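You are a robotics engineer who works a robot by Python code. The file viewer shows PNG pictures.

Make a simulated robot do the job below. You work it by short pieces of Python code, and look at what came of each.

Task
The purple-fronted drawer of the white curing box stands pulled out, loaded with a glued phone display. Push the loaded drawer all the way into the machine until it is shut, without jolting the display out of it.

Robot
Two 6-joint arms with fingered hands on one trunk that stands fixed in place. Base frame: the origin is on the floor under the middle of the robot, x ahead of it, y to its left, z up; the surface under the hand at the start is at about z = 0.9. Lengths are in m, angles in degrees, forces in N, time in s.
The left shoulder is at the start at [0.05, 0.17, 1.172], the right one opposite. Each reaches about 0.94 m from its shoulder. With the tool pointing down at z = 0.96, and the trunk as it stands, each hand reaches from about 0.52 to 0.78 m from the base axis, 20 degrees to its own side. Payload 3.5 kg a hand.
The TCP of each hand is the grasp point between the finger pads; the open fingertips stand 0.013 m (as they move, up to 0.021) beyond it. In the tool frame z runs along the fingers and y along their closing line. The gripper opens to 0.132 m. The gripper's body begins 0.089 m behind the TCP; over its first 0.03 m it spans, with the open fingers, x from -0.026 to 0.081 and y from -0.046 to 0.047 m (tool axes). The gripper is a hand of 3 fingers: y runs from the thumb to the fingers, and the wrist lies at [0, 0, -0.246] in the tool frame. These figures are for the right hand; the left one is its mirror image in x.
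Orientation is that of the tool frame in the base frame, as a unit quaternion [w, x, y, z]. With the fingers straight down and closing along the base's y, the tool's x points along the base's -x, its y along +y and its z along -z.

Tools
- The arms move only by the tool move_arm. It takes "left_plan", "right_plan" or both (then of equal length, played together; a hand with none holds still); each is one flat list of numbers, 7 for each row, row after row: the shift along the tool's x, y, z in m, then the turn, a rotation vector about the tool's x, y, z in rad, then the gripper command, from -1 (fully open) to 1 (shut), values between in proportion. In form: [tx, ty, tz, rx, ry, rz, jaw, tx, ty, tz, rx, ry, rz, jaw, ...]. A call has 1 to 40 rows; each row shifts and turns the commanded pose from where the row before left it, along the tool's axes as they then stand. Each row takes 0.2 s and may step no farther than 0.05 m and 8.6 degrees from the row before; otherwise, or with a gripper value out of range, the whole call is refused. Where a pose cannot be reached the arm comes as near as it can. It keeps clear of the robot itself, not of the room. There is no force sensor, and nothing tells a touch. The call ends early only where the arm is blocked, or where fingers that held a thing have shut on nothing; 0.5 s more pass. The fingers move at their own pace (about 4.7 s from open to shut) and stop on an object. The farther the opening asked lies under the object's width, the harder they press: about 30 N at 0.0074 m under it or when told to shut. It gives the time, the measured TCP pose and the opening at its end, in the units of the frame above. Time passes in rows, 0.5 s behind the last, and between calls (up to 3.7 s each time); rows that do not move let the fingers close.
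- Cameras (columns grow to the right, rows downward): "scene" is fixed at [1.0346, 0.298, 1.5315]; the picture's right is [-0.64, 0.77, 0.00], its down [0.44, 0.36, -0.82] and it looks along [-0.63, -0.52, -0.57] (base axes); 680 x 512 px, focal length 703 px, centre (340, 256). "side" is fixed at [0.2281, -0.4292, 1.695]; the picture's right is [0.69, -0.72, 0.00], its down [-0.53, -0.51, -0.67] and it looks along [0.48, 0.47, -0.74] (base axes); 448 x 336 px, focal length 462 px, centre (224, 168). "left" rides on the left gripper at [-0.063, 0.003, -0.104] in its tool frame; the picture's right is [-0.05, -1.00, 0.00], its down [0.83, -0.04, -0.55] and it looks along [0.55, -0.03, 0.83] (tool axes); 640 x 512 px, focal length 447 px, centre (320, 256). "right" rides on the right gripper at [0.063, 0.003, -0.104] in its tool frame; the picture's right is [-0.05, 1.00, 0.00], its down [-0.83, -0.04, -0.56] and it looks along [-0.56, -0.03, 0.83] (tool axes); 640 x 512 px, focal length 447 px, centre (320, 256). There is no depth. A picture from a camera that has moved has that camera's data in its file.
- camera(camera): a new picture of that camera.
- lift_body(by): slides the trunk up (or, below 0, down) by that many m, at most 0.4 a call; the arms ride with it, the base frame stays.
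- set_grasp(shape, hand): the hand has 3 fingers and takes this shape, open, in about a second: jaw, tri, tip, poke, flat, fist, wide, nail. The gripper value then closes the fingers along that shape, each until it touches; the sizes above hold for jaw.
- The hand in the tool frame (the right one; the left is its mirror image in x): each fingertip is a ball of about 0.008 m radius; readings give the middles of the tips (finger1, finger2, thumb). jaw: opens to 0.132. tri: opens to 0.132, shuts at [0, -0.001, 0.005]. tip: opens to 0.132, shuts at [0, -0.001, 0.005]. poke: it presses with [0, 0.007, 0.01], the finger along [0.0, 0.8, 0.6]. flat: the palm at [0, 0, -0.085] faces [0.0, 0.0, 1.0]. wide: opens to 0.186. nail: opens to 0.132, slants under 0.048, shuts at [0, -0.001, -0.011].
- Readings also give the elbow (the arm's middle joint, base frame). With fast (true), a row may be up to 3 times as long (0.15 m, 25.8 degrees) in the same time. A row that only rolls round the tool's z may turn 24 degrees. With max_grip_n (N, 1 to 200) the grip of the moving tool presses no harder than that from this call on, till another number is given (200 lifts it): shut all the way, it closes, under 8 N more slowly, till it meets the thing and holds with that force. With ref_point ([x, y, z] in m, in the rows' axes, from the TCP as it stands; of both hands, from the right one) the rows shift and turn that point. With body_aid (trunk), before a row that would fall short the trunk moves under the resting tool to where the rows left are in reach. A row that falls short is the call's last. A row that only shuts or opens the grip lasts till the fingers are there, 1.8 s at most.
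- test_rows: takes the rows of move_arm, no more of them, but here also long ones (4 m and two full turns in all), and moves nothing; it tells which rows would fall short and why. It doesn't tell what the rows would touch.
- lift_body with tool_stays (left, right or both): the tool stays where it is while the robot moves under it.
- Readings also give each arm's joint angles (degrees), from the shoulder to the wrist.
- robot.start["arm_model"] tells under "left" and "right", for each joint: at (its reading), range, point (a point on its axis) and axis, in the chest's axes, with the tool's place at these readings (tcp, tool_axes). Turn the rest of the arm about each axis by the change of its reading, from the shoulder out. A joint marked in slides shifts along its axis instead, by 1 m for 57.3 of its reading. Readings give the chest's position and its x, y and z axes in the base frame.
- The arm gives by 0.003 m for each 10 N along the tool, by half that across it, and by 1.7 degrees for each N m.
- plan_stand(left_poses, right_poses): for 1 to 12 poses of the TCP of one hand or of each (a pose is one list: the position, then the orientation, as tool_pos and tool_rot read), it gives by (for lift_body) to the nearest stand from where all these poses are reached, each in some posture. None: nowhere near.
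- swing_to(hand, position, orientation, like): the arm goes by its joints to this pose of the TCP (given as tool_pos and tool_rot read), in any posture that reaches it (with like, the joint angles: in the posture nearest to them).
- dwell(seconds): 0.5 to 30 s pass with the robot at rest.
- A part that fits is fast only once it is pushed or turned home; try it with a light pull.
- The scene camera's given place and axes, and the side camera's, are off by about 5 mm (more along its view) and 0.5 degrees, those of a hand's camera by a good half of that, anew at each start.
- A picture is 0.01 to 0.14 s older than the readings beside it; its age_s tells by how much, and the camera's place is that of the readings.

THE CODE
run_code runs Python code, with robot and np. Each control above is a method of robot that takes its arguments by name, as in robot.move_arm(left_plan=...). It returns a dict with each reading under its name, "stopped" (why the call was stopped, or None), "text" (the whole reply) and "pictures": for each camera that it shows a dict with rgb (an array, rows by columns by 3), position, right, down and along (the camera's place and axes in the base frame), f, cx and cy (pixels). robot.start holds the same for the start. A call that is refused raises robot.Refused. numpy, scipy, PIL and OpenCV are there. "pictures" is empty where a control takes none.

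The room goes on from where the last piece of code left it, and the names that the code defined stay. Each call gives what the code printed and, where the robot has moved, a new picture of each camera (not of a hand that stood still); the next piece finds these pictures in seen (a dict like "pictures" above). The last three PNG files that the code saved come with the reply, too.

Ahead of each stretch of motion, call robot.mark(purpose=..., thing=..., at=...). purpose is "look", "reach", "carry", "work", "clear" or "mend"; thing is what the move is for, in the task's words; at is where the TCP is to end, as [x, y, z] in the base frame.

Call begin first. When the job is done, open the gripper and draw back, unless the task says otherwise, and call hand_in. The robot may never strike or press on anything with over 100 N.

Request:
begin()

```text
The code runs in /workdir/runs/start0.
clock: 0.0
left_tool_pos: [0.6408, 0.1719, 1.1046]
left_tool_rot: [-0.001, -0.001, 1.0, 0.0]
left_finger_gap: 0.1318
left_shape: jaw
left_fingertips: [[-0.0128, 0.0736, 0.005], [0.012, 0.0738, 0.0049], [0.0003, -0.0751, 0.0034]]
left_joint angles: [0.2, 107.0, 0.0, 11.3, 0.0, -107.0, 89.8]
left_elbow: [0.5448, 0.1732, 1.3255]
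right_tool_pos: [0.5157, -0.4287, 1.1637]
right_tool_rot: [0.0, 0.001, 1.0, 0.001]
right_finger_gap: 0.1319
right_shape: jaw
right_fingertips: [[0.0115, 0.0739, 0.0049], [-0.0118, 0.0735, 0.0054], [0.0, -0.0753, 0.0041]]
right_joint angles: [29.1, 114.3, 0.0, 9.3, 0.1, -114.2, -119.0]
right_elbow: [0.435, -0.3838, 1.3692]
trunk travel left (down, up): [-0.657, 0.053]
chest position: [0.0016, -0.0012, 1.1703]
chest axes: [[1.0, 0.0, -0.001], [0.0, 1.0, 0.0003], [0.001, -0.0003, 1.0]]
at 0 s; pictures: scene, right, left, side
```

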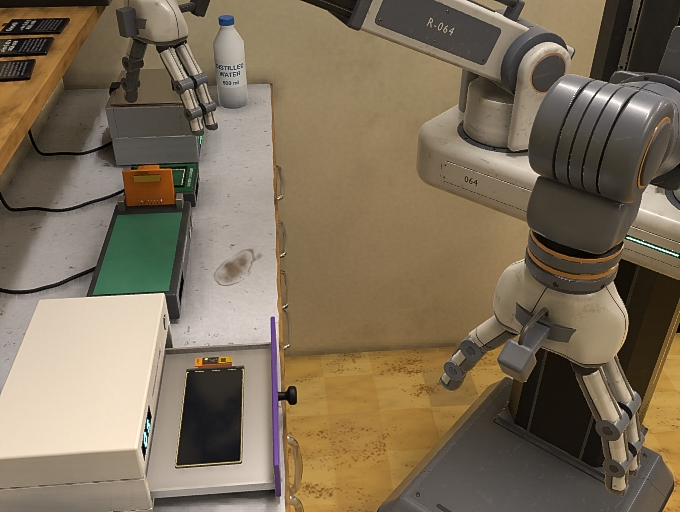

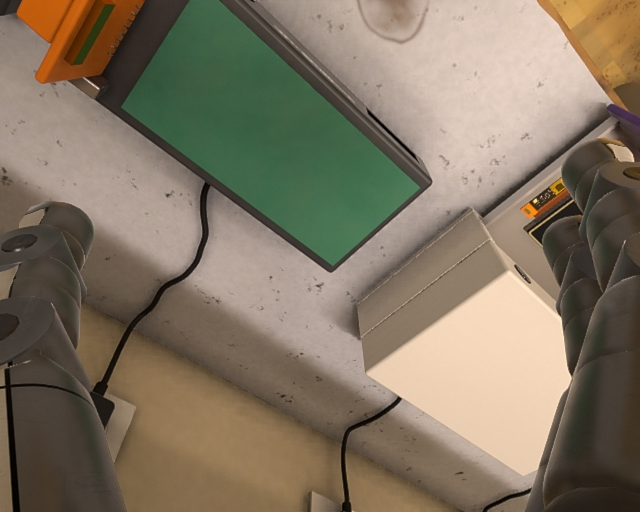

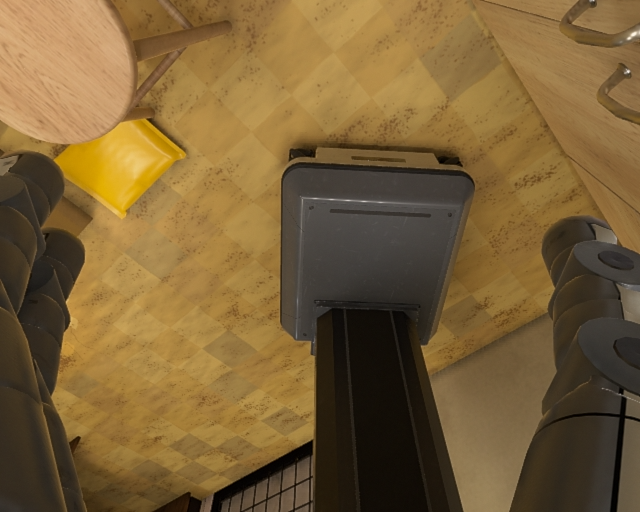

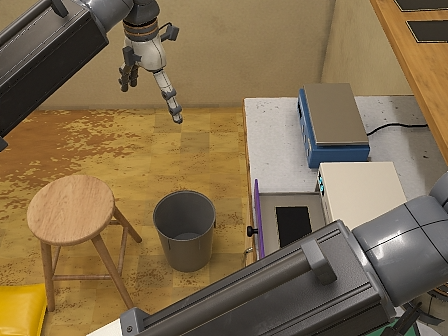

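```python
from PIL import Image
P=robot.start["pictures"]
for k,v in P.items():
    print(k,{a:b for a,b in v.items() if a!='rgb'})
print(robot.start.keys())
print(robot.start["arm_model"])
def crop(p,box,s,name):
    im=Image.fromarray(p['rgb']).crop(box); im=im.resize((im.width*s,im.height*s),Image.LANCZOS); im.save(name)
crop(P['scene'],(120,280,340,512),5,'a.png')
crop(P['side'],(220,140,380,290),7,'b.png')
crop(P['right'],(440,60,640,300),5,'c.png')
```

```text
scene {'position': array([1.0346, 0.298 , 1.5315]), 'right': array([-0.6382,  0.7699,  0.    ]), 'down': array([ 0.4391,  0.364 , -0.8214]), 'along': array([-0.6324, -0.5242, -0.5704]), 'f': 703.4, 'cx': 340.0, 'cy': 256.0, 'age_s': 0.102}
right {'position': array([ 0.4531, -0.4248,  1.2675]), 'right': array([5.300e-02, 9.986e-01, 9.000e-04]), 'down': array([ 0.8303, -0.0446,  0.5556]), 'along': array([ 0.5549, -0.0288, -0.8315]), 'f': 446.6, 'cx': 320.0, 'cy': 256.0, 'age_s': 0.05}
left {'position': array([0.7039, 0.1739, 1.209 ]), 'right': array([ 5.060e-02, -9.988e-01,  2.000e-04]), 'down': array([-0.8303, -0.042 ,  0.5558]), 'along': array([-0.5551, -0.0283, -0.8314]), 'f': 446.6, 'cx': 320.0, 'cy': 256.0, 'age_s': 0.032}
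side {'position': array([ 0.2281, -0.4292,  1.695 ]), 'right': array([ 0.6934, -0.7206,  0.    ]), 'down': array([-0.5329, -0.5128, -0.6731]), 'along': array([ 0.485 ,  0.4667, -0.7396]), 'f': 461.6, 'cx': 224.0, 'cy': 168.0, 'age_s': 0.081}
dict_keys(['stopped', 'text', 'clock', 'left_tool_pos', 'left_tool_rot', 'left_finger_gap', 'left_shape', 'left_fingertips', 'left_joint angles', 'left_elbow', 'right_tool_pos', 'right_tool_rot', 'right_finger_gap', 'right_shape', 'right_fingertips', 'right_joint angles', 'right_elbow', 'trunk travel left (down, up)', 'chest position', 'chest axes', 'pictures', 'arm_model'])
{'left': {'at': [0.18, 106.97, 0.0, 11.3, 0.0, -106.96, 89.82], 'range': [[-107.0, 107.0], [38.0, 138.0], [0.0, 0.0], [0.0, 16.0], [-164.0, 164.0], [-115.0, 115.0], [-172.0, 172.0]], 'point': [[0.049, 0.1703, -0.1293], [0.0488, 0.1704, 0.0007], [0.3357, 0.1713, 0.0886], [0.5434, 0.172, 0.1522], [0.5434, 0.172, 0.1522], [0.639, 0.1723, 0.1814], [0.6391, 0.1723, 0.1164]], 'axis': [[-0.001, 0.0003, 1.0], [0.0032, -1.0, 0.0003], [0.0, 0.0, 0.0], [0.9562, 0.0032, 0.2928], [-0.9562, -0.0032, -0.2928], [0.0032, -1.0, 0.0003], [-0.0011, 0.0003, 1.0]], 'slides': [False, False, False, True, False, False, False], 'tcp': [0.6393, 0.1723, -0.0649], 'tool_axes': [[-1.0, 0.0, -0.0011], [0.0, 1.0, -0.0003], [0.0011, -0.0003, -1.0]]}, 'right': {'at': [29.08, 114.26, 0.0, 9.32, 0.09, -114.18, -118.98], 'range': [[-107.0, 107.0], [38.0, 138.0], [0.0, 0.0], [0.0, 16.0], [-164.0, 164.0], [-115.0, 115.0], [-172.0, 172.0]], 'point': [[0.049, -0.1697, -0.1291], [0.0488, -0.1696, 0.0009], [0.2878, -0.3025, 0.1244], [0.4332, -0.3834, 0.1996], [0.4332, -0.3834, 0.1996], [0.5128, -0.4277, 0.2407], [0.513, -0.4277, 0.1757]], 'axis': [[0.001, -0.0003, -1.0], [-0.4861, -0.8739, -0.0002], [0.0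, 0.0, 0.0], [0.7964, -0.443, 0.4117], [0.7964, -0.443, 0.4117], [-0.4855, -0.8742, -0.0017], [0.0028, 0.0004, -1.0]], 'slides': [False, False, False, True, False, False, False], 'tcp': [0.5135, -0.4276, -0.0056], 'tool_axes': [[-1.0, 0.0011, -0.0028], [0.0011, 1.0, 0.0004], [0.0028, 0.0004, -1.0]]}}
at 0 s; pictures: a.png, b.png, c.png
```

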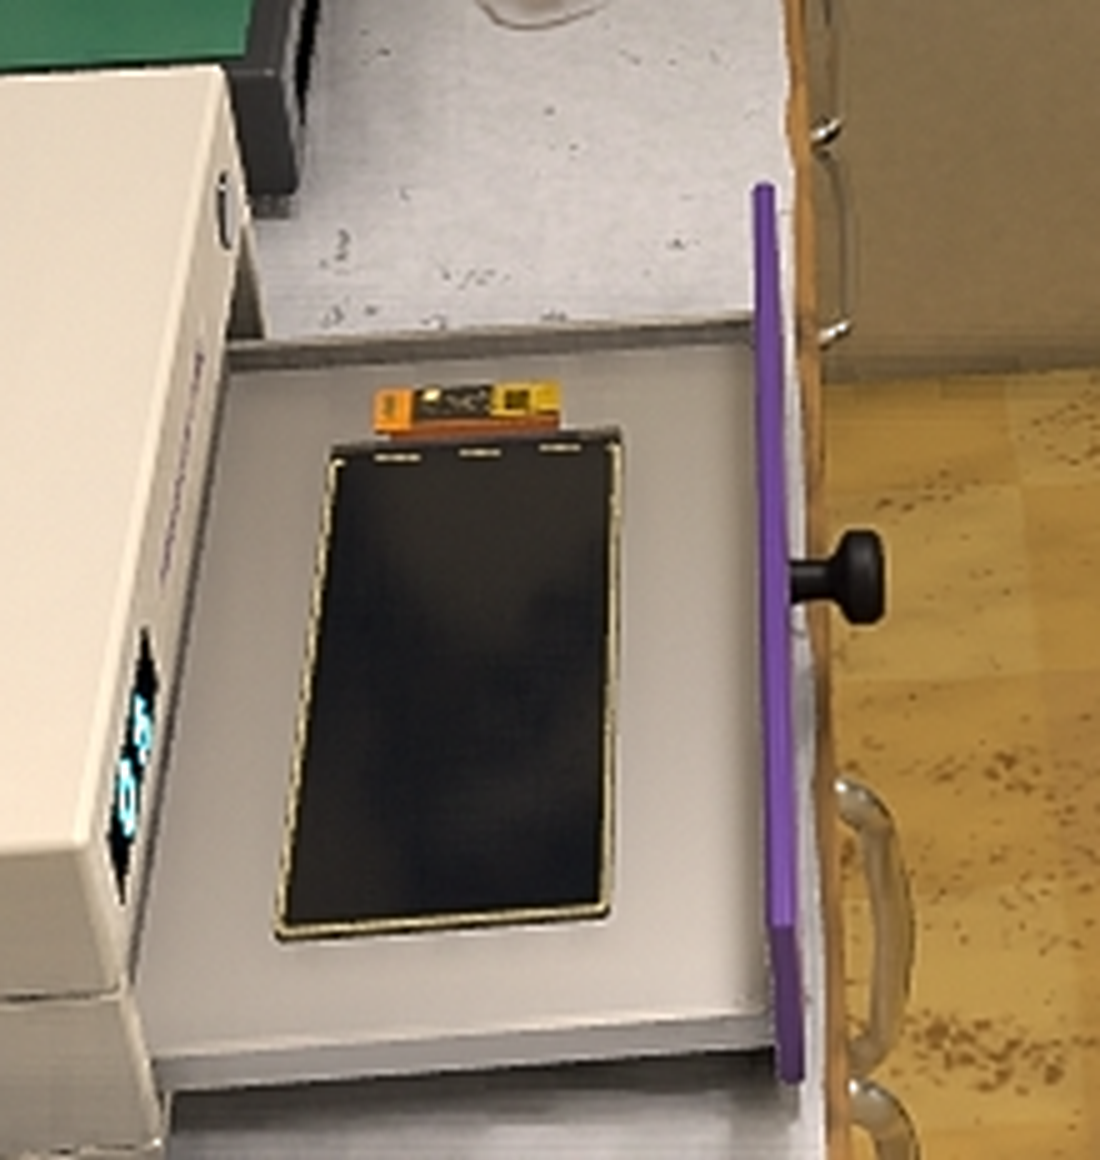

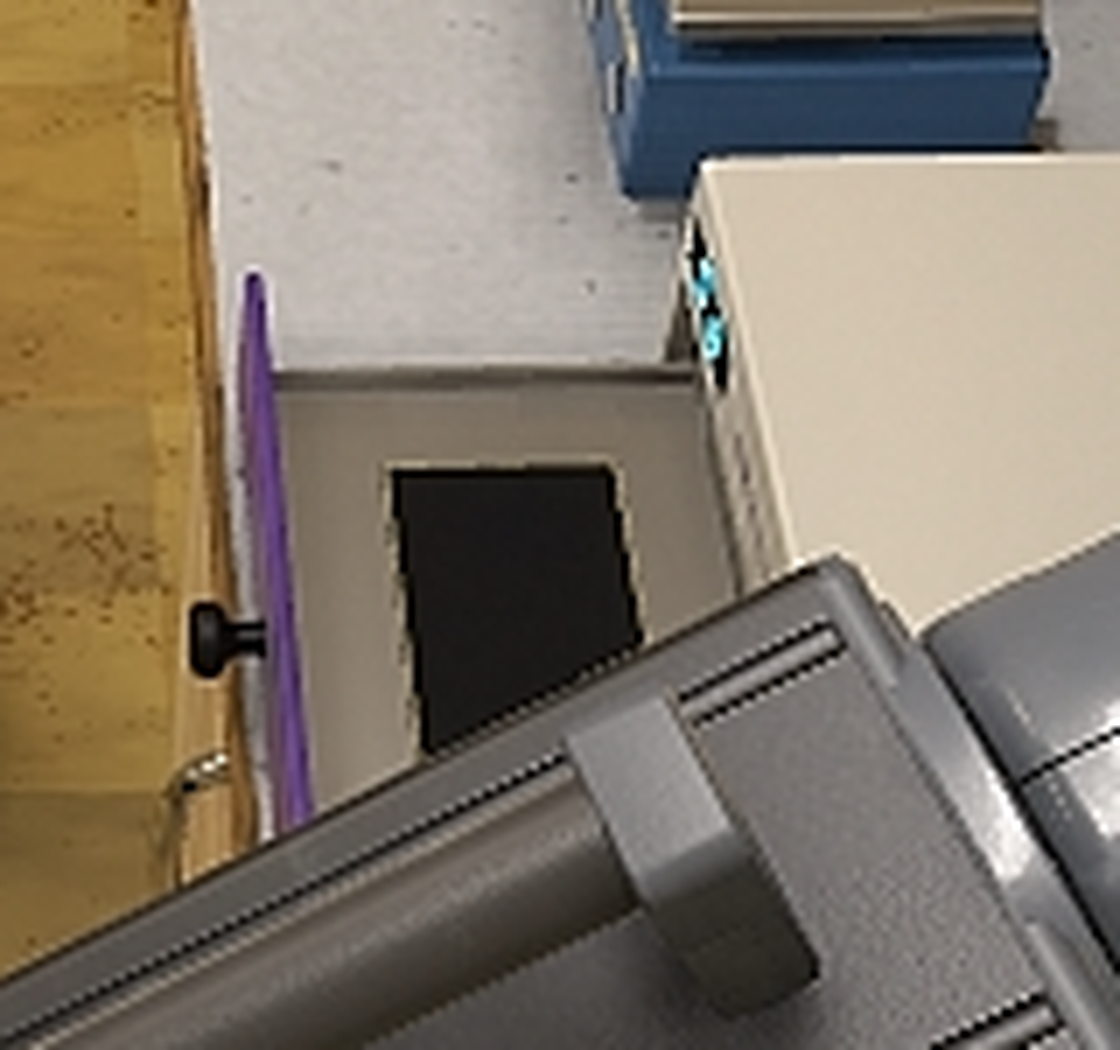

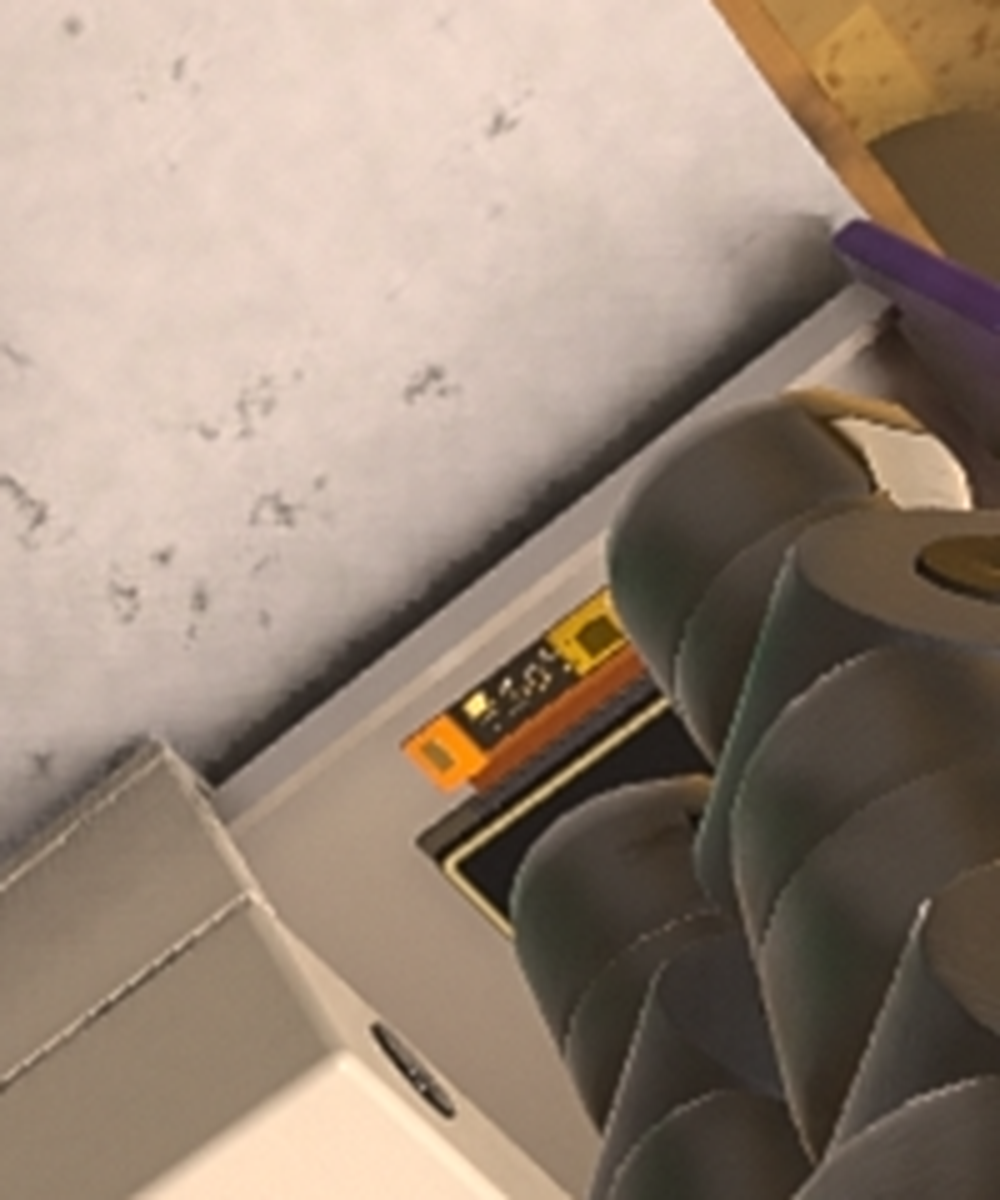

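```python
np.set_printoptions(precision=4,suppress=True)
def ray(p,u,v):
    d=np.array(p['along'])+np.array(p['right'])*(u-p['cx'])/p['f']+np.array(p['down'])*(v-p['cy'])/p['f']
    return np.array(p['position']),d/np.linalg.norm(d)
def tri(*obs):
    A=np.zeros((3,3));b=np.zeros(3);R=[ray(*o) for o in obs]
    for o,d in R:
        M=np.eye(3)-np.outer(d,d);A+=M;b+=M@o
    x=np.linalg.solve(A,b)
    return x,[float(np.linalg.norm(np.cross(x-o,d))) for o,d in R]
def onz(p,u,v,z):
    o,d=ray(p,u,v);return o+d*(z-o[2])/d[2]
def proj(p,x):
    d=np.array(x)-p['position'];z=d@p['along'];return np.array([p['cx']+p['f']*(d@p['right'])/z,p['cy']+p['f']*(d@p['down'])/z])
S,D,Rr=P['scene'],P['side'],P['right']
pts={
'knob':tri((S,292.4,395.4),(D,249.7,231.4)),
'pf_far':tri((S,272.6,317.2),(Rr,610,105.6)),
'pf_near':tri((S,276.6,464.4),(D,256.1,179.3)),
'box_far':tri((S,164,293.4),(Rr,508.6,270.4)),
'box_near':tri((S,136.4,448.6),(D,320.7,162.9)),
'disp1':tri((S,120+277/5,280+940/5),(D,220+617/7,140+465/7)),
'disp2':tri((S,120+609/5,280+916/5),(D,220+385/7,140+465/7)),
'disp3':tri((S,120+331/5,280+438/5),(Rr,440+416/5,60+840/5)),
'flex':tri((S,120+374/5,280+391/5),(Rr,440+402/5,60+745/5)),
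'seam_far':tri((S,120+248/5,280+222/5),(Rr,440+252/5,60+896/5)),
}
for k,v in pts.items():print(k,v)
```

```text
knob (array([ 0.6334, -0.1069,  0.9444]), [0.0014713129418962127, 0.0014713129418962515])
pf_far (array([ 0.5494, -0.2214,  0.9443]), [0.002734362555794599, 0.002734362555794477])
pf_near (array([ 0.7274, -0.0396,  0.9678]), [0.0014209517477124477, 0.0014209517477123683])
box_far (array([ 0.6489, -0.299 ,  1.0051]), [0.0009638739178259397, 0.0009638739178257074])
box_near (array([ 0.8211, -0.1277,  1.0106]), [0.001817778893231376, 0.0018177788932312955])
disp1 (array([ 0.7755, -0.1447,  0.9247]), [0.001853586427883722, 0.0018535864278838193])
disp2 (array([ 0.7269, -0.0948,  0.9254]), [0.0019118276157848234, 0.001911827615784625])
disp3 (array([ 0.665 , -0.2541,  0.921 ]), [0.0012639953918391934, 0.0012639953918392056])
flex (array([ 0.6462, -0.2599,  0.9198]), [0.0013674499386538146, 0.0013674499386537517])
seam_far (array([ 0.6508, -0.2967,  0.9584]), [0.000513938969228419, 0.0005139389692282572])
at 0 s; pictures: none, as the robot has not moved
```

```python
a=onz(S,272.6,317.2,0.966); b=onz(S,276.6,464.4,0.966); print(a,b,np.linalg.norm(a-b),np.degrees(np.arctan2(*(b-a)[[1,0]])))
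bf,bn=pts['box_far'][0],pts['box_near'][0]; print(np.degrees(np.arctan2(*(bn-bf)[[1,0]])),np.linalg.norm(bn-bf))
# edges by individual cameras
def ang(p,u1,v1,u2,v2,z):
    a=onz(p,u1,v1,z);b=onz(p,u2,v2,z);return np.degrees(np.arctan2(*(b-a)[[1,0]])),a,b
print('S box front',ang(S,164,293.4,136.4,448.6,1.008))
print('S box far side',ang(S,164,293.4,39,299.5,1.008))
print('S tray near side',ang(S,120+765/5,280+1012/5,120+155/5,280+1058/5,0.93))
print('S tray far side',ang(S,120+750/5,280+318/5,120+228/5,280+345/5,0.93))
print('D tray side',ang(D,220+275/7,140+368/7,220+692/7,140+362/7,0.93))
print('D box side',ang(D,220+705/7,140+160/7,393,162,1.008))
print('R box side',ang(Rr,508.6,270.4,365,373,1.008))
print('R tray side',ang(Rr,440+860/5,60+283/5,440+215/5,60+790/5,0.916))
print('R panel low',onz(Rr,610,105.6,0.912), 'S panel low near',onz(S,120+791/5,280+1080/5,0.912))
t=np.array([np.cos(np.radians(45)),np.sin(np.radians(45)),0]); n=np.array([t[1],-t[0],0])
for k,v in pts.items(): print(k, v[0]@t, v[0]@n, v[0][2])
print('a',a@t,a@n,'b',b@t,b@n)
crop(S,(260,370,320,420),18,'a.png')
crop(D,(235,215,275,250),25,'b.png')
crop(S,(0,280,200,512),5,'c.png')
```

```text
[ 0.565  -0.2009  0.966 ] [ 0.7255 -0.0396  0.966 ] 0.22762009507613165 45.148186651214324
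44.83893440625428 0.24300332758645177
S box front (np.float64(45.157975901291344), array([ 0.6515, -0.2966,  1.008 ]), array([ 0.8191, -0.1281,  1.008 ]))
S box far side (np.float64(-45.724458575791445), array([ 0.6515, -0.2966,  1.008 ]), array([ 0.7547, -0.4024,  1.008 ]))
S tray near side (np.float64(-45.144930539466145), array([ 0.7246, -0.0481,  0.93  ]), array([ 0.8113, -0.1353,  0.93  ]))
S tray far side (np.float64(-45.918713491508946), array([ 0.5748, -0.1987,  0.93  ]), array([ 0.666 , -0.2928,  0.93  ]))
D tray side (np.float64(-45.04000970720113), array([ 0.7309, -0.0501,  0.93  ]), array([ 0.8211, -0.1404,  0.93  ]))
D box side (np.float64(-45.17621074294429), array([ 0.8251, -0.1276,  1.008 ]), array([ 0.9291, -0.2322,  1.008 ]))
R box side (np.float64(-45.18353618567632), array([ 0.6459, -0.2999,  1.008 ]), array([ 0.7474, -0.402 ,  1.008 ]))
R tray side (np.float64(-45.52565489092595), array([ 0.5687, -0.2015,  0.916 ]), array([ 0.6546, -0.289 ,  0.916 ]))
R panel low [ 0.5612 -0.2032  0.912 ] S panel low near [ 0.724  -0.0426  0.912 ]
knob 0.3723259769132765 0.5234392093484299 0.9443876436121418
pf_far 0.23189878517367365 0.5450422841885763 0.9442548358620642
pf_near 0.4863428791730163 0.5423416604838381 0.9677857122746043
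box_far 0.2473735524172853 0.6702494454576798 1.0051089779091993
box_near 0.49031499288328073 0.6709323859946548 1.0105502382979819
disp1 0.4460349572821876 0.6507034906689265 0.924728109383978
disp2 0.44698373371100836 0.5810673780561514 0.9254479831817151
disp3 0.290565130636657 0.6499351043182967 0.9209658967718838
flex 0.27318821567173535 0.6407352301231404 0.9198150398485918
seam_far 0.2504010441040152 0.6700237820523248 0.9584087654066462
a 0.2574226395738129 0.5415743051918265 b 0.4850419733544399 0.540985601759908
at 0 s; pictures: a.png, b.png, c.png
```

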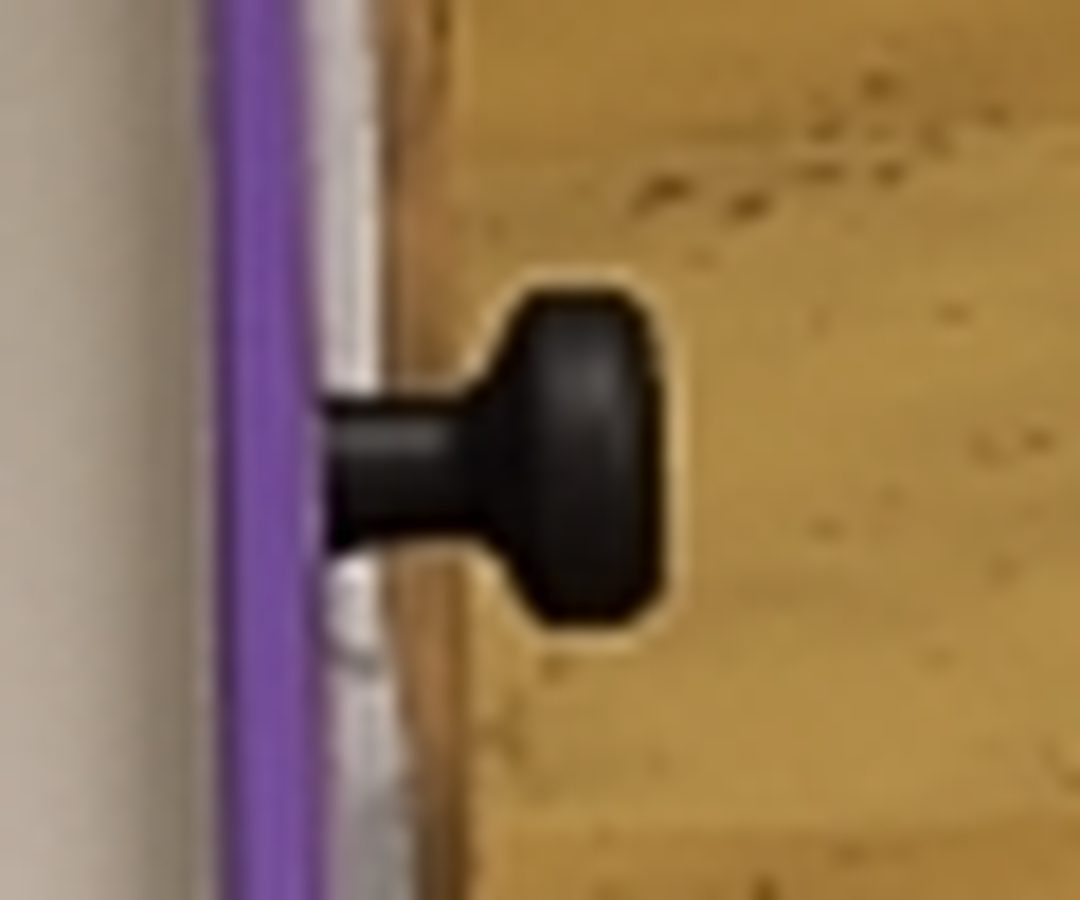

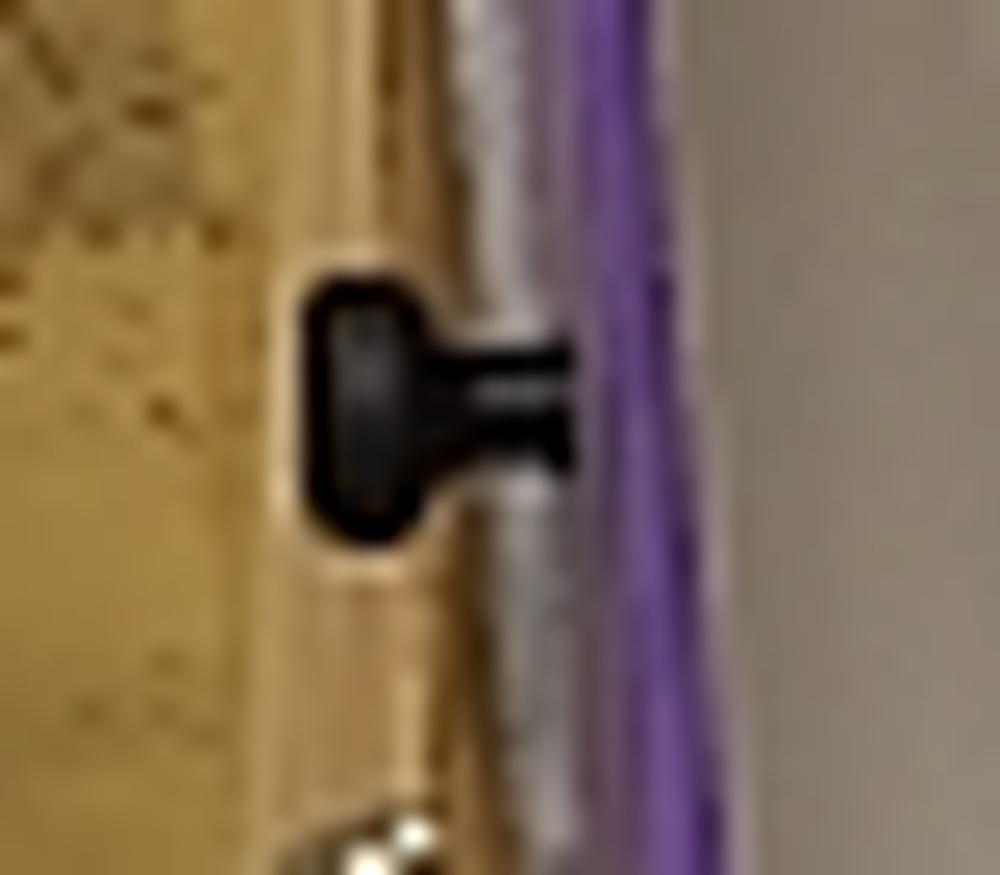

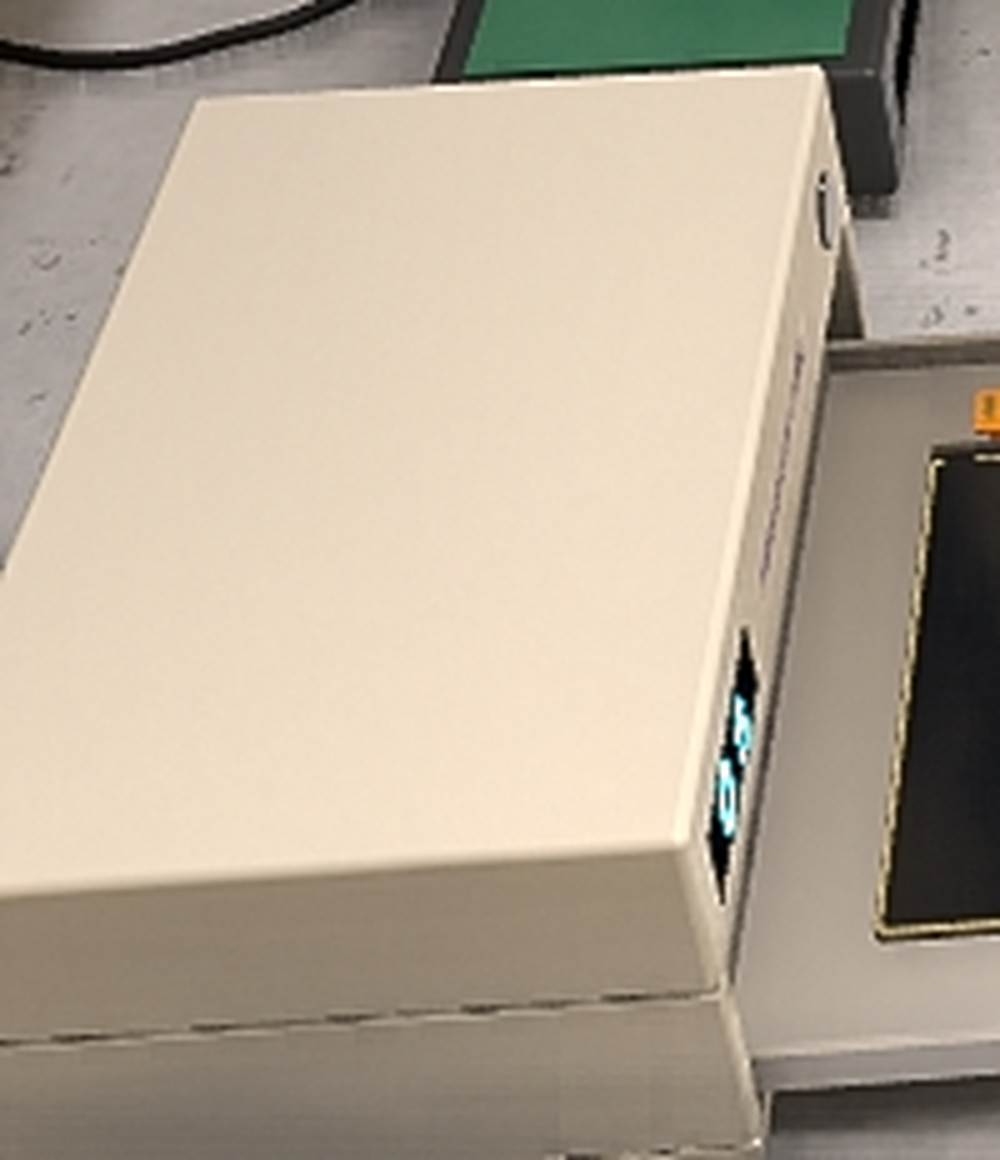

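```python
from scipy.spatial.transform import Rotation as Ro, Slerp
up=np.array([0,0,1.])
def q2R(q): return Ro.from_quat([q[1],q[2],q[3],q[0]])
def W(tt,nn,z): return t*tt+n*nn+up*z
def TN(x): x=np.array(x); return np.array([x@t,x@n,x[2]])
def rows(p0,R0,poses,jaw):
    out=[];p=np.array(p0);R=R0
    for q,Q in poses:
        out+=list(R.inv().apply(q-p))+list((R.inv()*Q).as_rotvec())+[jaw];p=q;R=Q
    return [float(x) for x in out]
al=np.radians(40)
zt=np.cos(al)*n-np.sin(al)*up; yt=t; xt=np.cross(yt,zt)
Rg=Ro.from_matrix(np.c_[xt,yt,zt])
tip=Rg.apply([-0.012,0.008,0.005]); print('lead tip offset',TN(tip), TN(Rg.apply([0.012,0.008,0.005])),TN(Rg.apply([0,-0.009,0.004])))
face=W(0.371,0.5185,0.9425)
pre=face-n*(0.008+0.025)-tip
p0=np.array(robot.start['left_tool_pos']);R0=q2R(robot.start['left_tool_rot'])
N=22; sl=Slerp([0,1],Ro.concatenate([R0,Rg]))
c=pre-n*0.05+up*0.01
poses=[]
for i in range(1,N+1):
    s=i/N; s=s*s*(3-2*s)
    poses.append(((1-s)**2*p0+2*s*(1-s)*c+s*s*pre, sl(s)))
plan=rows(p0,R0,poses,1.0)
print(pre,TN(pre))
for q,Q in poses[::3]: print(TN(q),np.linalg.norm(q+Q.apply([0,0,-0.246])-np.array([0.05,0.17,1.172])))
print(robot.test_rows(left_plan=rows(p0,R0,poses+[(pre+n*0.04*k,Rg) for k in range(1,5)],1.0))['text'])
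```

```text
lead tip offset [0.008  0.0115 0.006 ] [ 0.008  -0.0039 -0.0124] [-0.009   0.0031 -0.0026]
[ 0.5918 -0.0785  0.9365] [0.363  0.474  0.9365]
[0.5721 0.3327 1.1027] 0.614991154661831
[0.5394 0.3473 1.0782] 0.580717949627264
[0.4855 0.3734 1.0374] 0.5264626368083347
[0.4313 0.4035 0.9957] 0.4758812163766658
[0.3912 0.4318 0.9636] 0.4431453885941962
[0.3701 0.4543 0.9451] 0.4301277229974323
[0.3635 0.4688 0.9379] 0.42971171736064456
[0.363  0.474  0.9365] 0.4314875801200049
every row is in reach
left fingertips at the last pose, as now bent (base frame): [[0.765, -0.148, 0.944], [0.754, -0.137, 0.926], [0.653, -0.247, 0.935]]
at 0 s; pictures: scene, side
```

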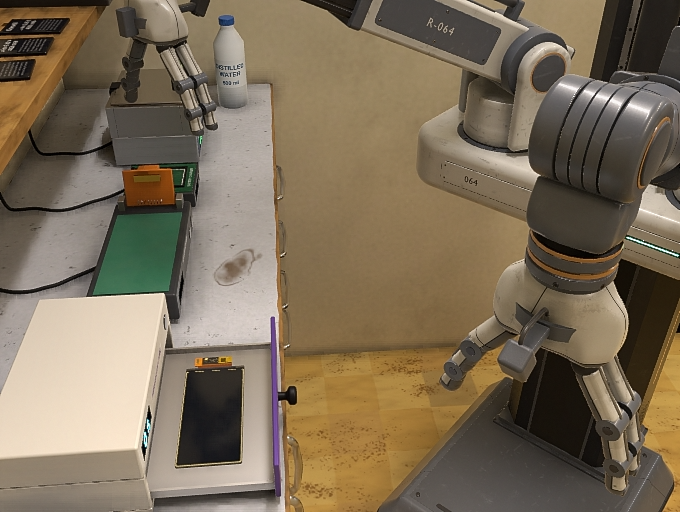

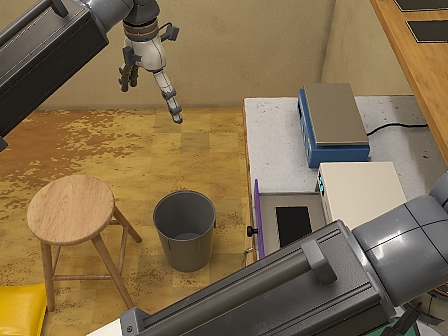

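```python
robot.mark(purpose="reach",thing="knob of the purple-fronted drawer",at=[float(x) for x in pre])
r=robot.move_arm(left_plan=plan); print(r['text'])
cmd=pre.copy()
```

```text
clock: 5.8
left_tool_pos: [0.5904, -0.0782, 0.9378]
left_tool_rot: [0.389, 0.348, 0.837, -0.162]
left_finger_gap: 0.0
left_shape: jaw
left_fingertips: [[-0.0118, 0.0011, 0.0045], [0.0121, 0.0006, 0.0037], [0.0001, -0.0039, 0.0024]]
left_joint angles: [-15.7, 79.9, 0.0, 0.6, 36.0, -39.7, 40.9]
left_elbow: [0.3616, 0.0795, 1.1143]
right_tool_pos: [0.5157, -0.4288, 1.1638]
right_tool_rot: [0.0, 0.001, 1.0, 0.001]
right_finger_gap: 0.1319
right_shape: jaw
right_fingertips: [[0.0115, 0.0739, 0.0049], [-0.0118, 0.0735, 0.0054], [0.0, -0.0753, 0.0041]]
right_joint angles: [29.1, 114.3, 0.0, 9.3, 0.1, -114.2, -119.0]
right_elbow: [0.435, -0.3838, 1.3692]
left joints allow a turn about the tool's z of: [210.0, -130.0]
trunk travel left (down, up): [-0.657, 0.053]
chest position: [0.0013, -0.0014, 1.1703]
chest axes: [[1.0, 0.0, -0.0008], [0.0, 1.0, 0.0005], [0.0008, -0.0005, 1.0]]
at 6 s; pictures: scene, left, side
```

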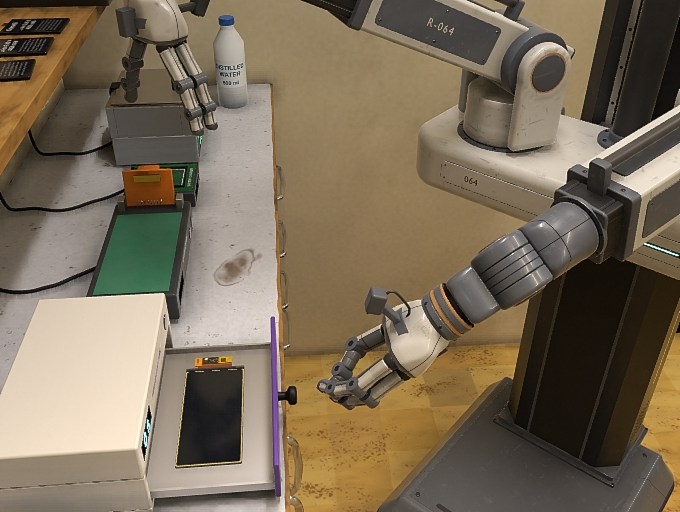

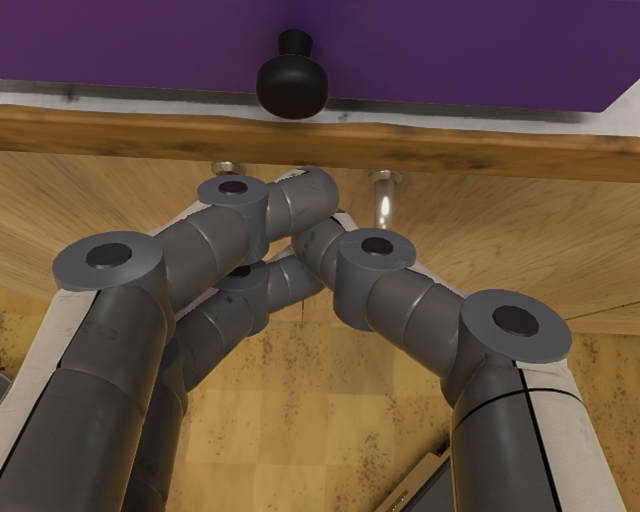

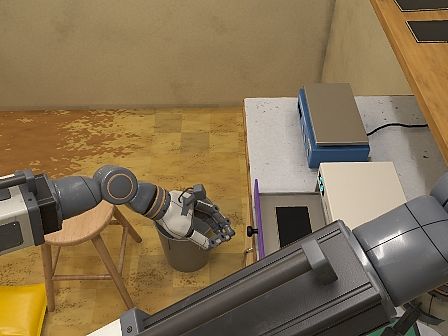

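```python
L=seen['left'];S2=seen['scene'];D2=seen['side']
pm=np.array(r['left_tool_pos']);Rm=q2R(r['left_tool_rot'])
tips=[pm+Rm.apply(x) for x in r['left_fingertips']]
for x in tips: print(TN(x),proj(L,x),proj(S2,x),proj(D2,x))
k=tri((S,292.4,395.4),(D,249.7,231.4),(L,292.5,85)); print(TN(k[0]),k[1])
k2=tri((S,292.4,395.4),(L,292.5,85)); print(TN(k2[0]),k2[1])
k2=tri((D,249.7,231.4),(L,292.5,85)); print(TN(k2[0]),k2[1])
print('diam',72/L['f']*((k[0]-L['position'])@L['along']), 19.2/S['f']*((k[0]-S['position'])@S['along']))
print('low corner',TN(onz(L,601,112,0.912)), TN(tri((L,601,112),(Rr,611,104.5))[0]))
print('cam',TN(L['position']))
crop(S2,(260,340,380,430),9,'a.png')
crop(D2,(195,200,275,260),13,'b.png')
crop(L,(200,0,420,280),4,'c.png')
```

```text
[0.3633 0.4838 0.9439] [315.8836 191.371 ] [325.222  387.6122] [228.7998 235.7751]
[0.3628 0.4678 0.9262] [313.6789 267.0818] [339.023  397.2469] [220.5999 241.1958]
[0.3583 0.4745 0.9362] [331.8992 234.9265] [332.9182 388.7424] [224.0629 240.2422]
[0.3718 0.5221 0.9419] [0.0012710716147780762, 0.003443283887425829, 0.003483204549665823]
[0.3704 0.5208 0.9405] [0.0017427232343489786, 0.0017427232343489678]
[0.3734 0.5234 0.9384] [0.0031042655636201277, 0.0031042655636197695]
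diam 0.02101537388735847 0.02191370567405106
low corner [0.2579 0.5357 0.912 ] [0.2552 0.5385 0.9083]
cam [0.3649 0.4347 1.0525]
at 6 s; pictures: a.png, b.png, c.png
```

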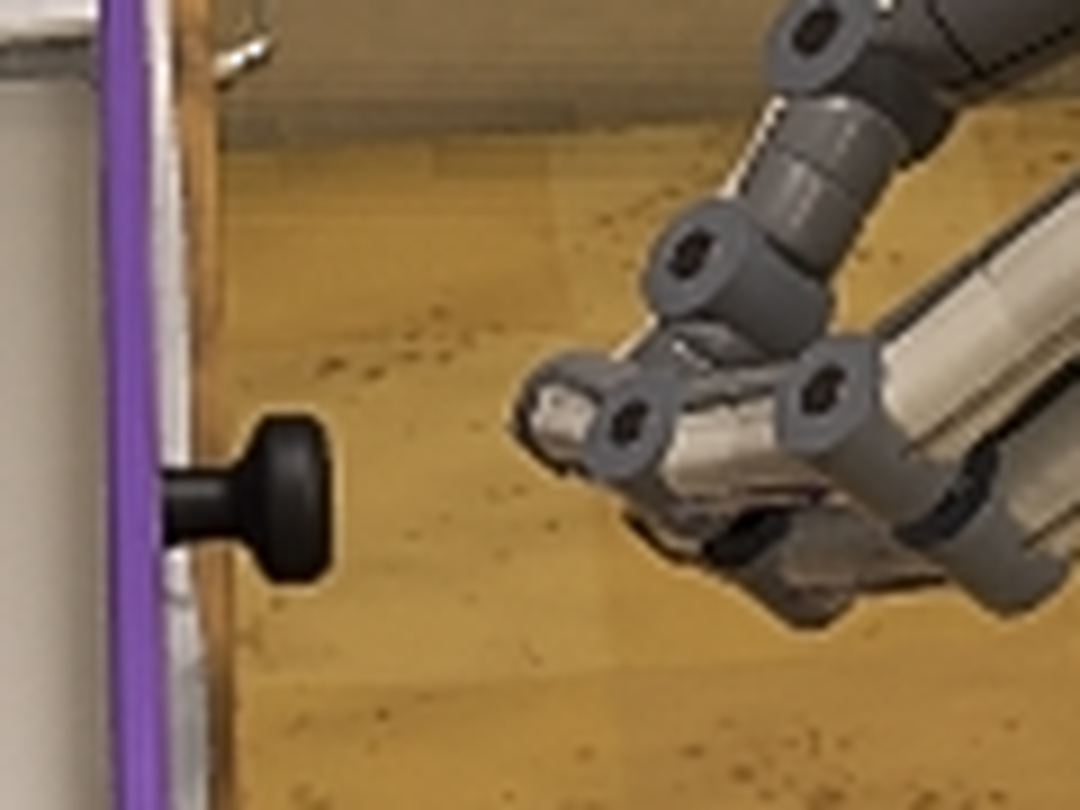

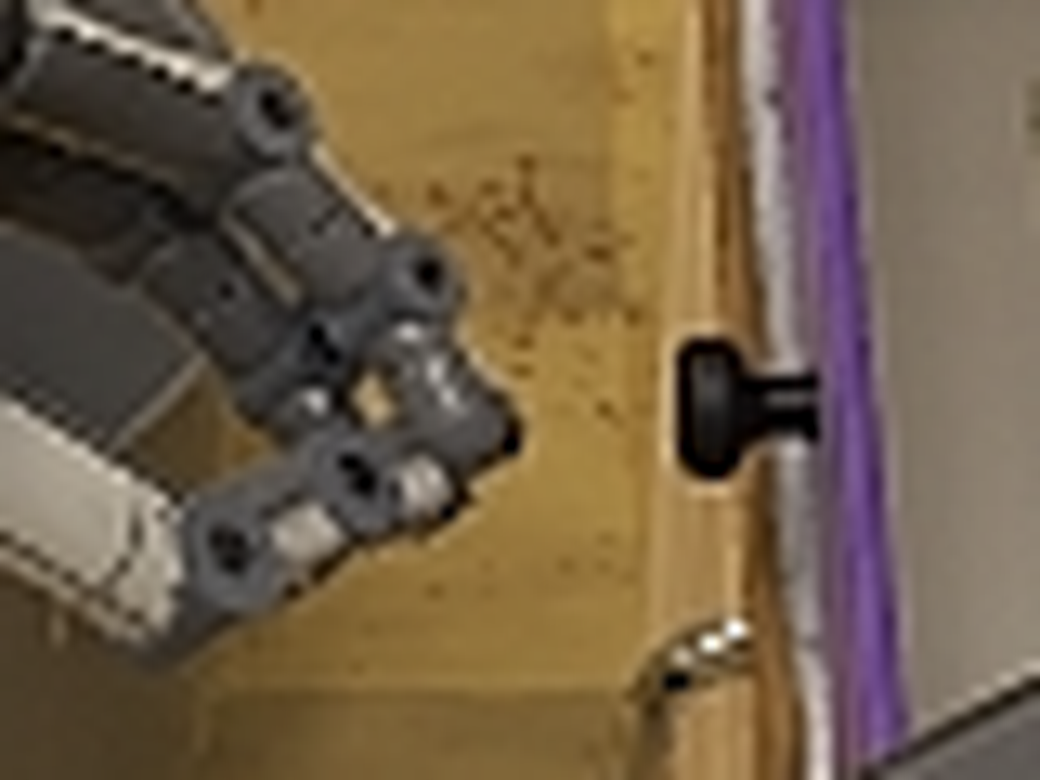

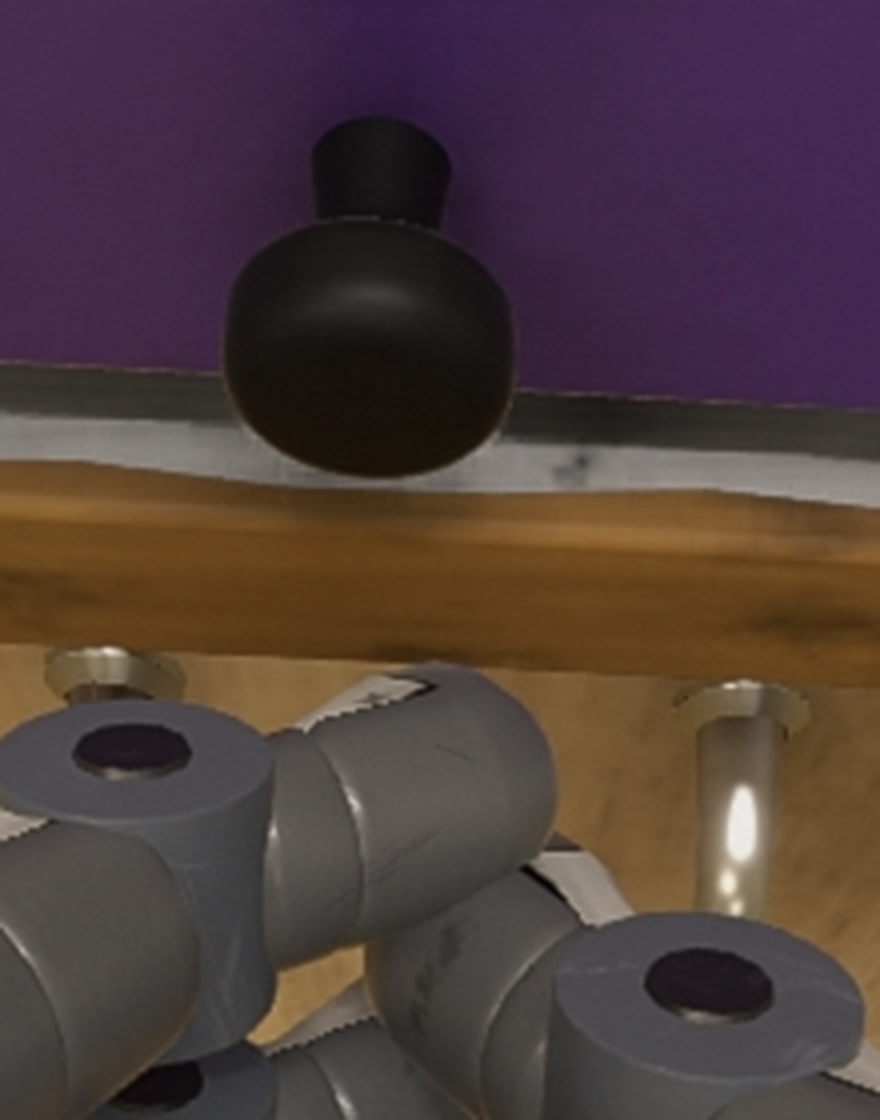

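```python
a=tri((S2,323.9,385.8),(D2,231.2,232.3));print(TN(a[0]),a[1],TN(pts['knob'][0]-a[0]))
a=tri((S2,323.9,385.8),(D2,231.2,232.3),(L,310,197));print(TN(a[0]),a[1],TN(k[0]-a[0]))
```

```text
[0.3668 0.487  0.9506] [0.0014961865369521382, 0.0014961865369520115] [ 0.0056  0.0364 -0.0062]
[0.3658 0.485  0.9484] [0.0009108993161582911, 0.004079679265271196, 0.0044803546541442975] [ 0.006   0.0372 -0.0065]
at 6 s; pictures: none, as the robot has not moved
```

```python
steps=[3,5,5,4,3,3,3,3,4,5,6]+[7]*11+[6,5,4,3,1]
cs=np.cumsum(steps)/1000; print(cs[-1],len(steps))
corr=t*0.007-up*0.0045
poses=[(cmd+n*d+corr*min(1,d/0.017),Rg) for d in cs]
robot.mark(purpose="work",thing="purple-fronted drawer",at=[float(x) for x in poses[-1][0]])
r=robot.move_arm(left_plan=rows(cmd,Rg,poses,1.0)); print(r['text'])
cmd=poses[-1][0]; print(TN(cmd),TN(r['left_tool_pos']))
```

```text
0.14 27
clock: 11.4
left_tool_pos: [0.6948, -0.1717, 0.9329]
left_tool_rot: [0.389, 0.348, 0.837, -0.162]
left_finger_gap: 0.0
left_shape: jaw
left_fingertips: [[-0.0121, 0.002, 0.0056], [0.0114, 0.0031, 0.0052], [-0.0004, -0.0062, 0.0025]]
left_joint angles: [-22.2, 81.8, 0.0, 7.9, 29.1, -37.9, 51.1]
left_elbow: [0.4707, -0.0019, 1.1054]
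right_tool_pos: [0.5157, -0.4289, 1.1638]
right_tool_rot: [0.0, 0.001, 1.0, 0.001]
right_finger_gap: 0.1319
right_shape: jaw
right_fingertips: [[0.0115, 0.0739, 0.0049], [-0.0118, 0.0735, 0.0054], [0.0, -0.0753, 0.0041]]
right_joint angles: [29.1, 114.3, 0.0, 9.3, 0.1, -114.2, -119.0]
right_elbow: [0.435, -0.3838, 1.3692]
left joints allow a turn about the tool's z of: [220.0, -120.0]
trunk travel left (down, up): [-0.657, 0.053]
chest position: [0.0014, -0.0014, 1.1703]
chest axes: [[1.0, 0.0, -0.0008], [0.0, 1.0, 0.0005], [0.0008, -0.0005, 1.0]]
[0.37  0.614 0.932] [0.3699 0.6127 0.9329]
at 11 s; pictures: scene, left, side
```

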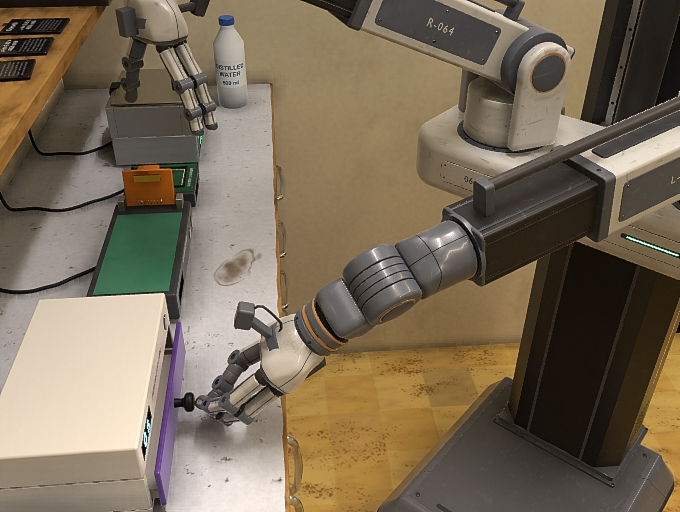

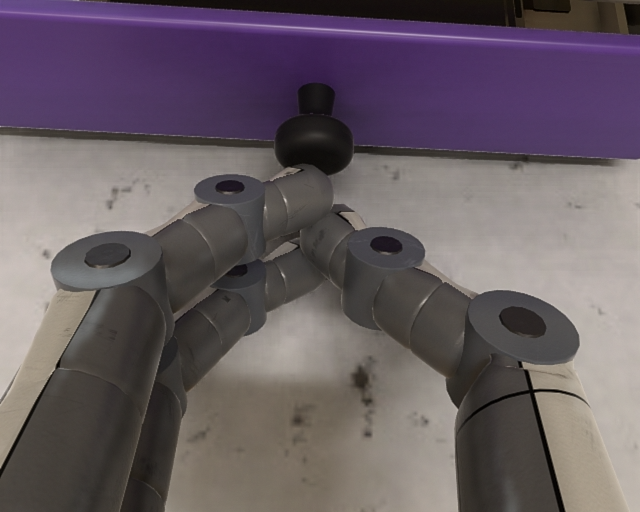

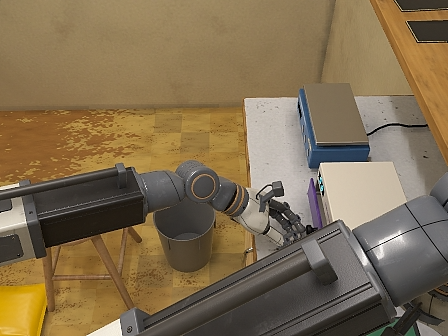

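```python
S3=seen['scene'];D3=seen['side'];L3=seen['left']
R3=robot.camera(camera='right')['pictures']['right']
crop(S3,(120,290,230,512),5,'a.png')
crop(S3,(130,440,190,512),15,'b.png')
crop(R3,(450,170,590,310),8,'c.png')
```

```text
at 11 s; pictures: a.png, b.png, c.png
```

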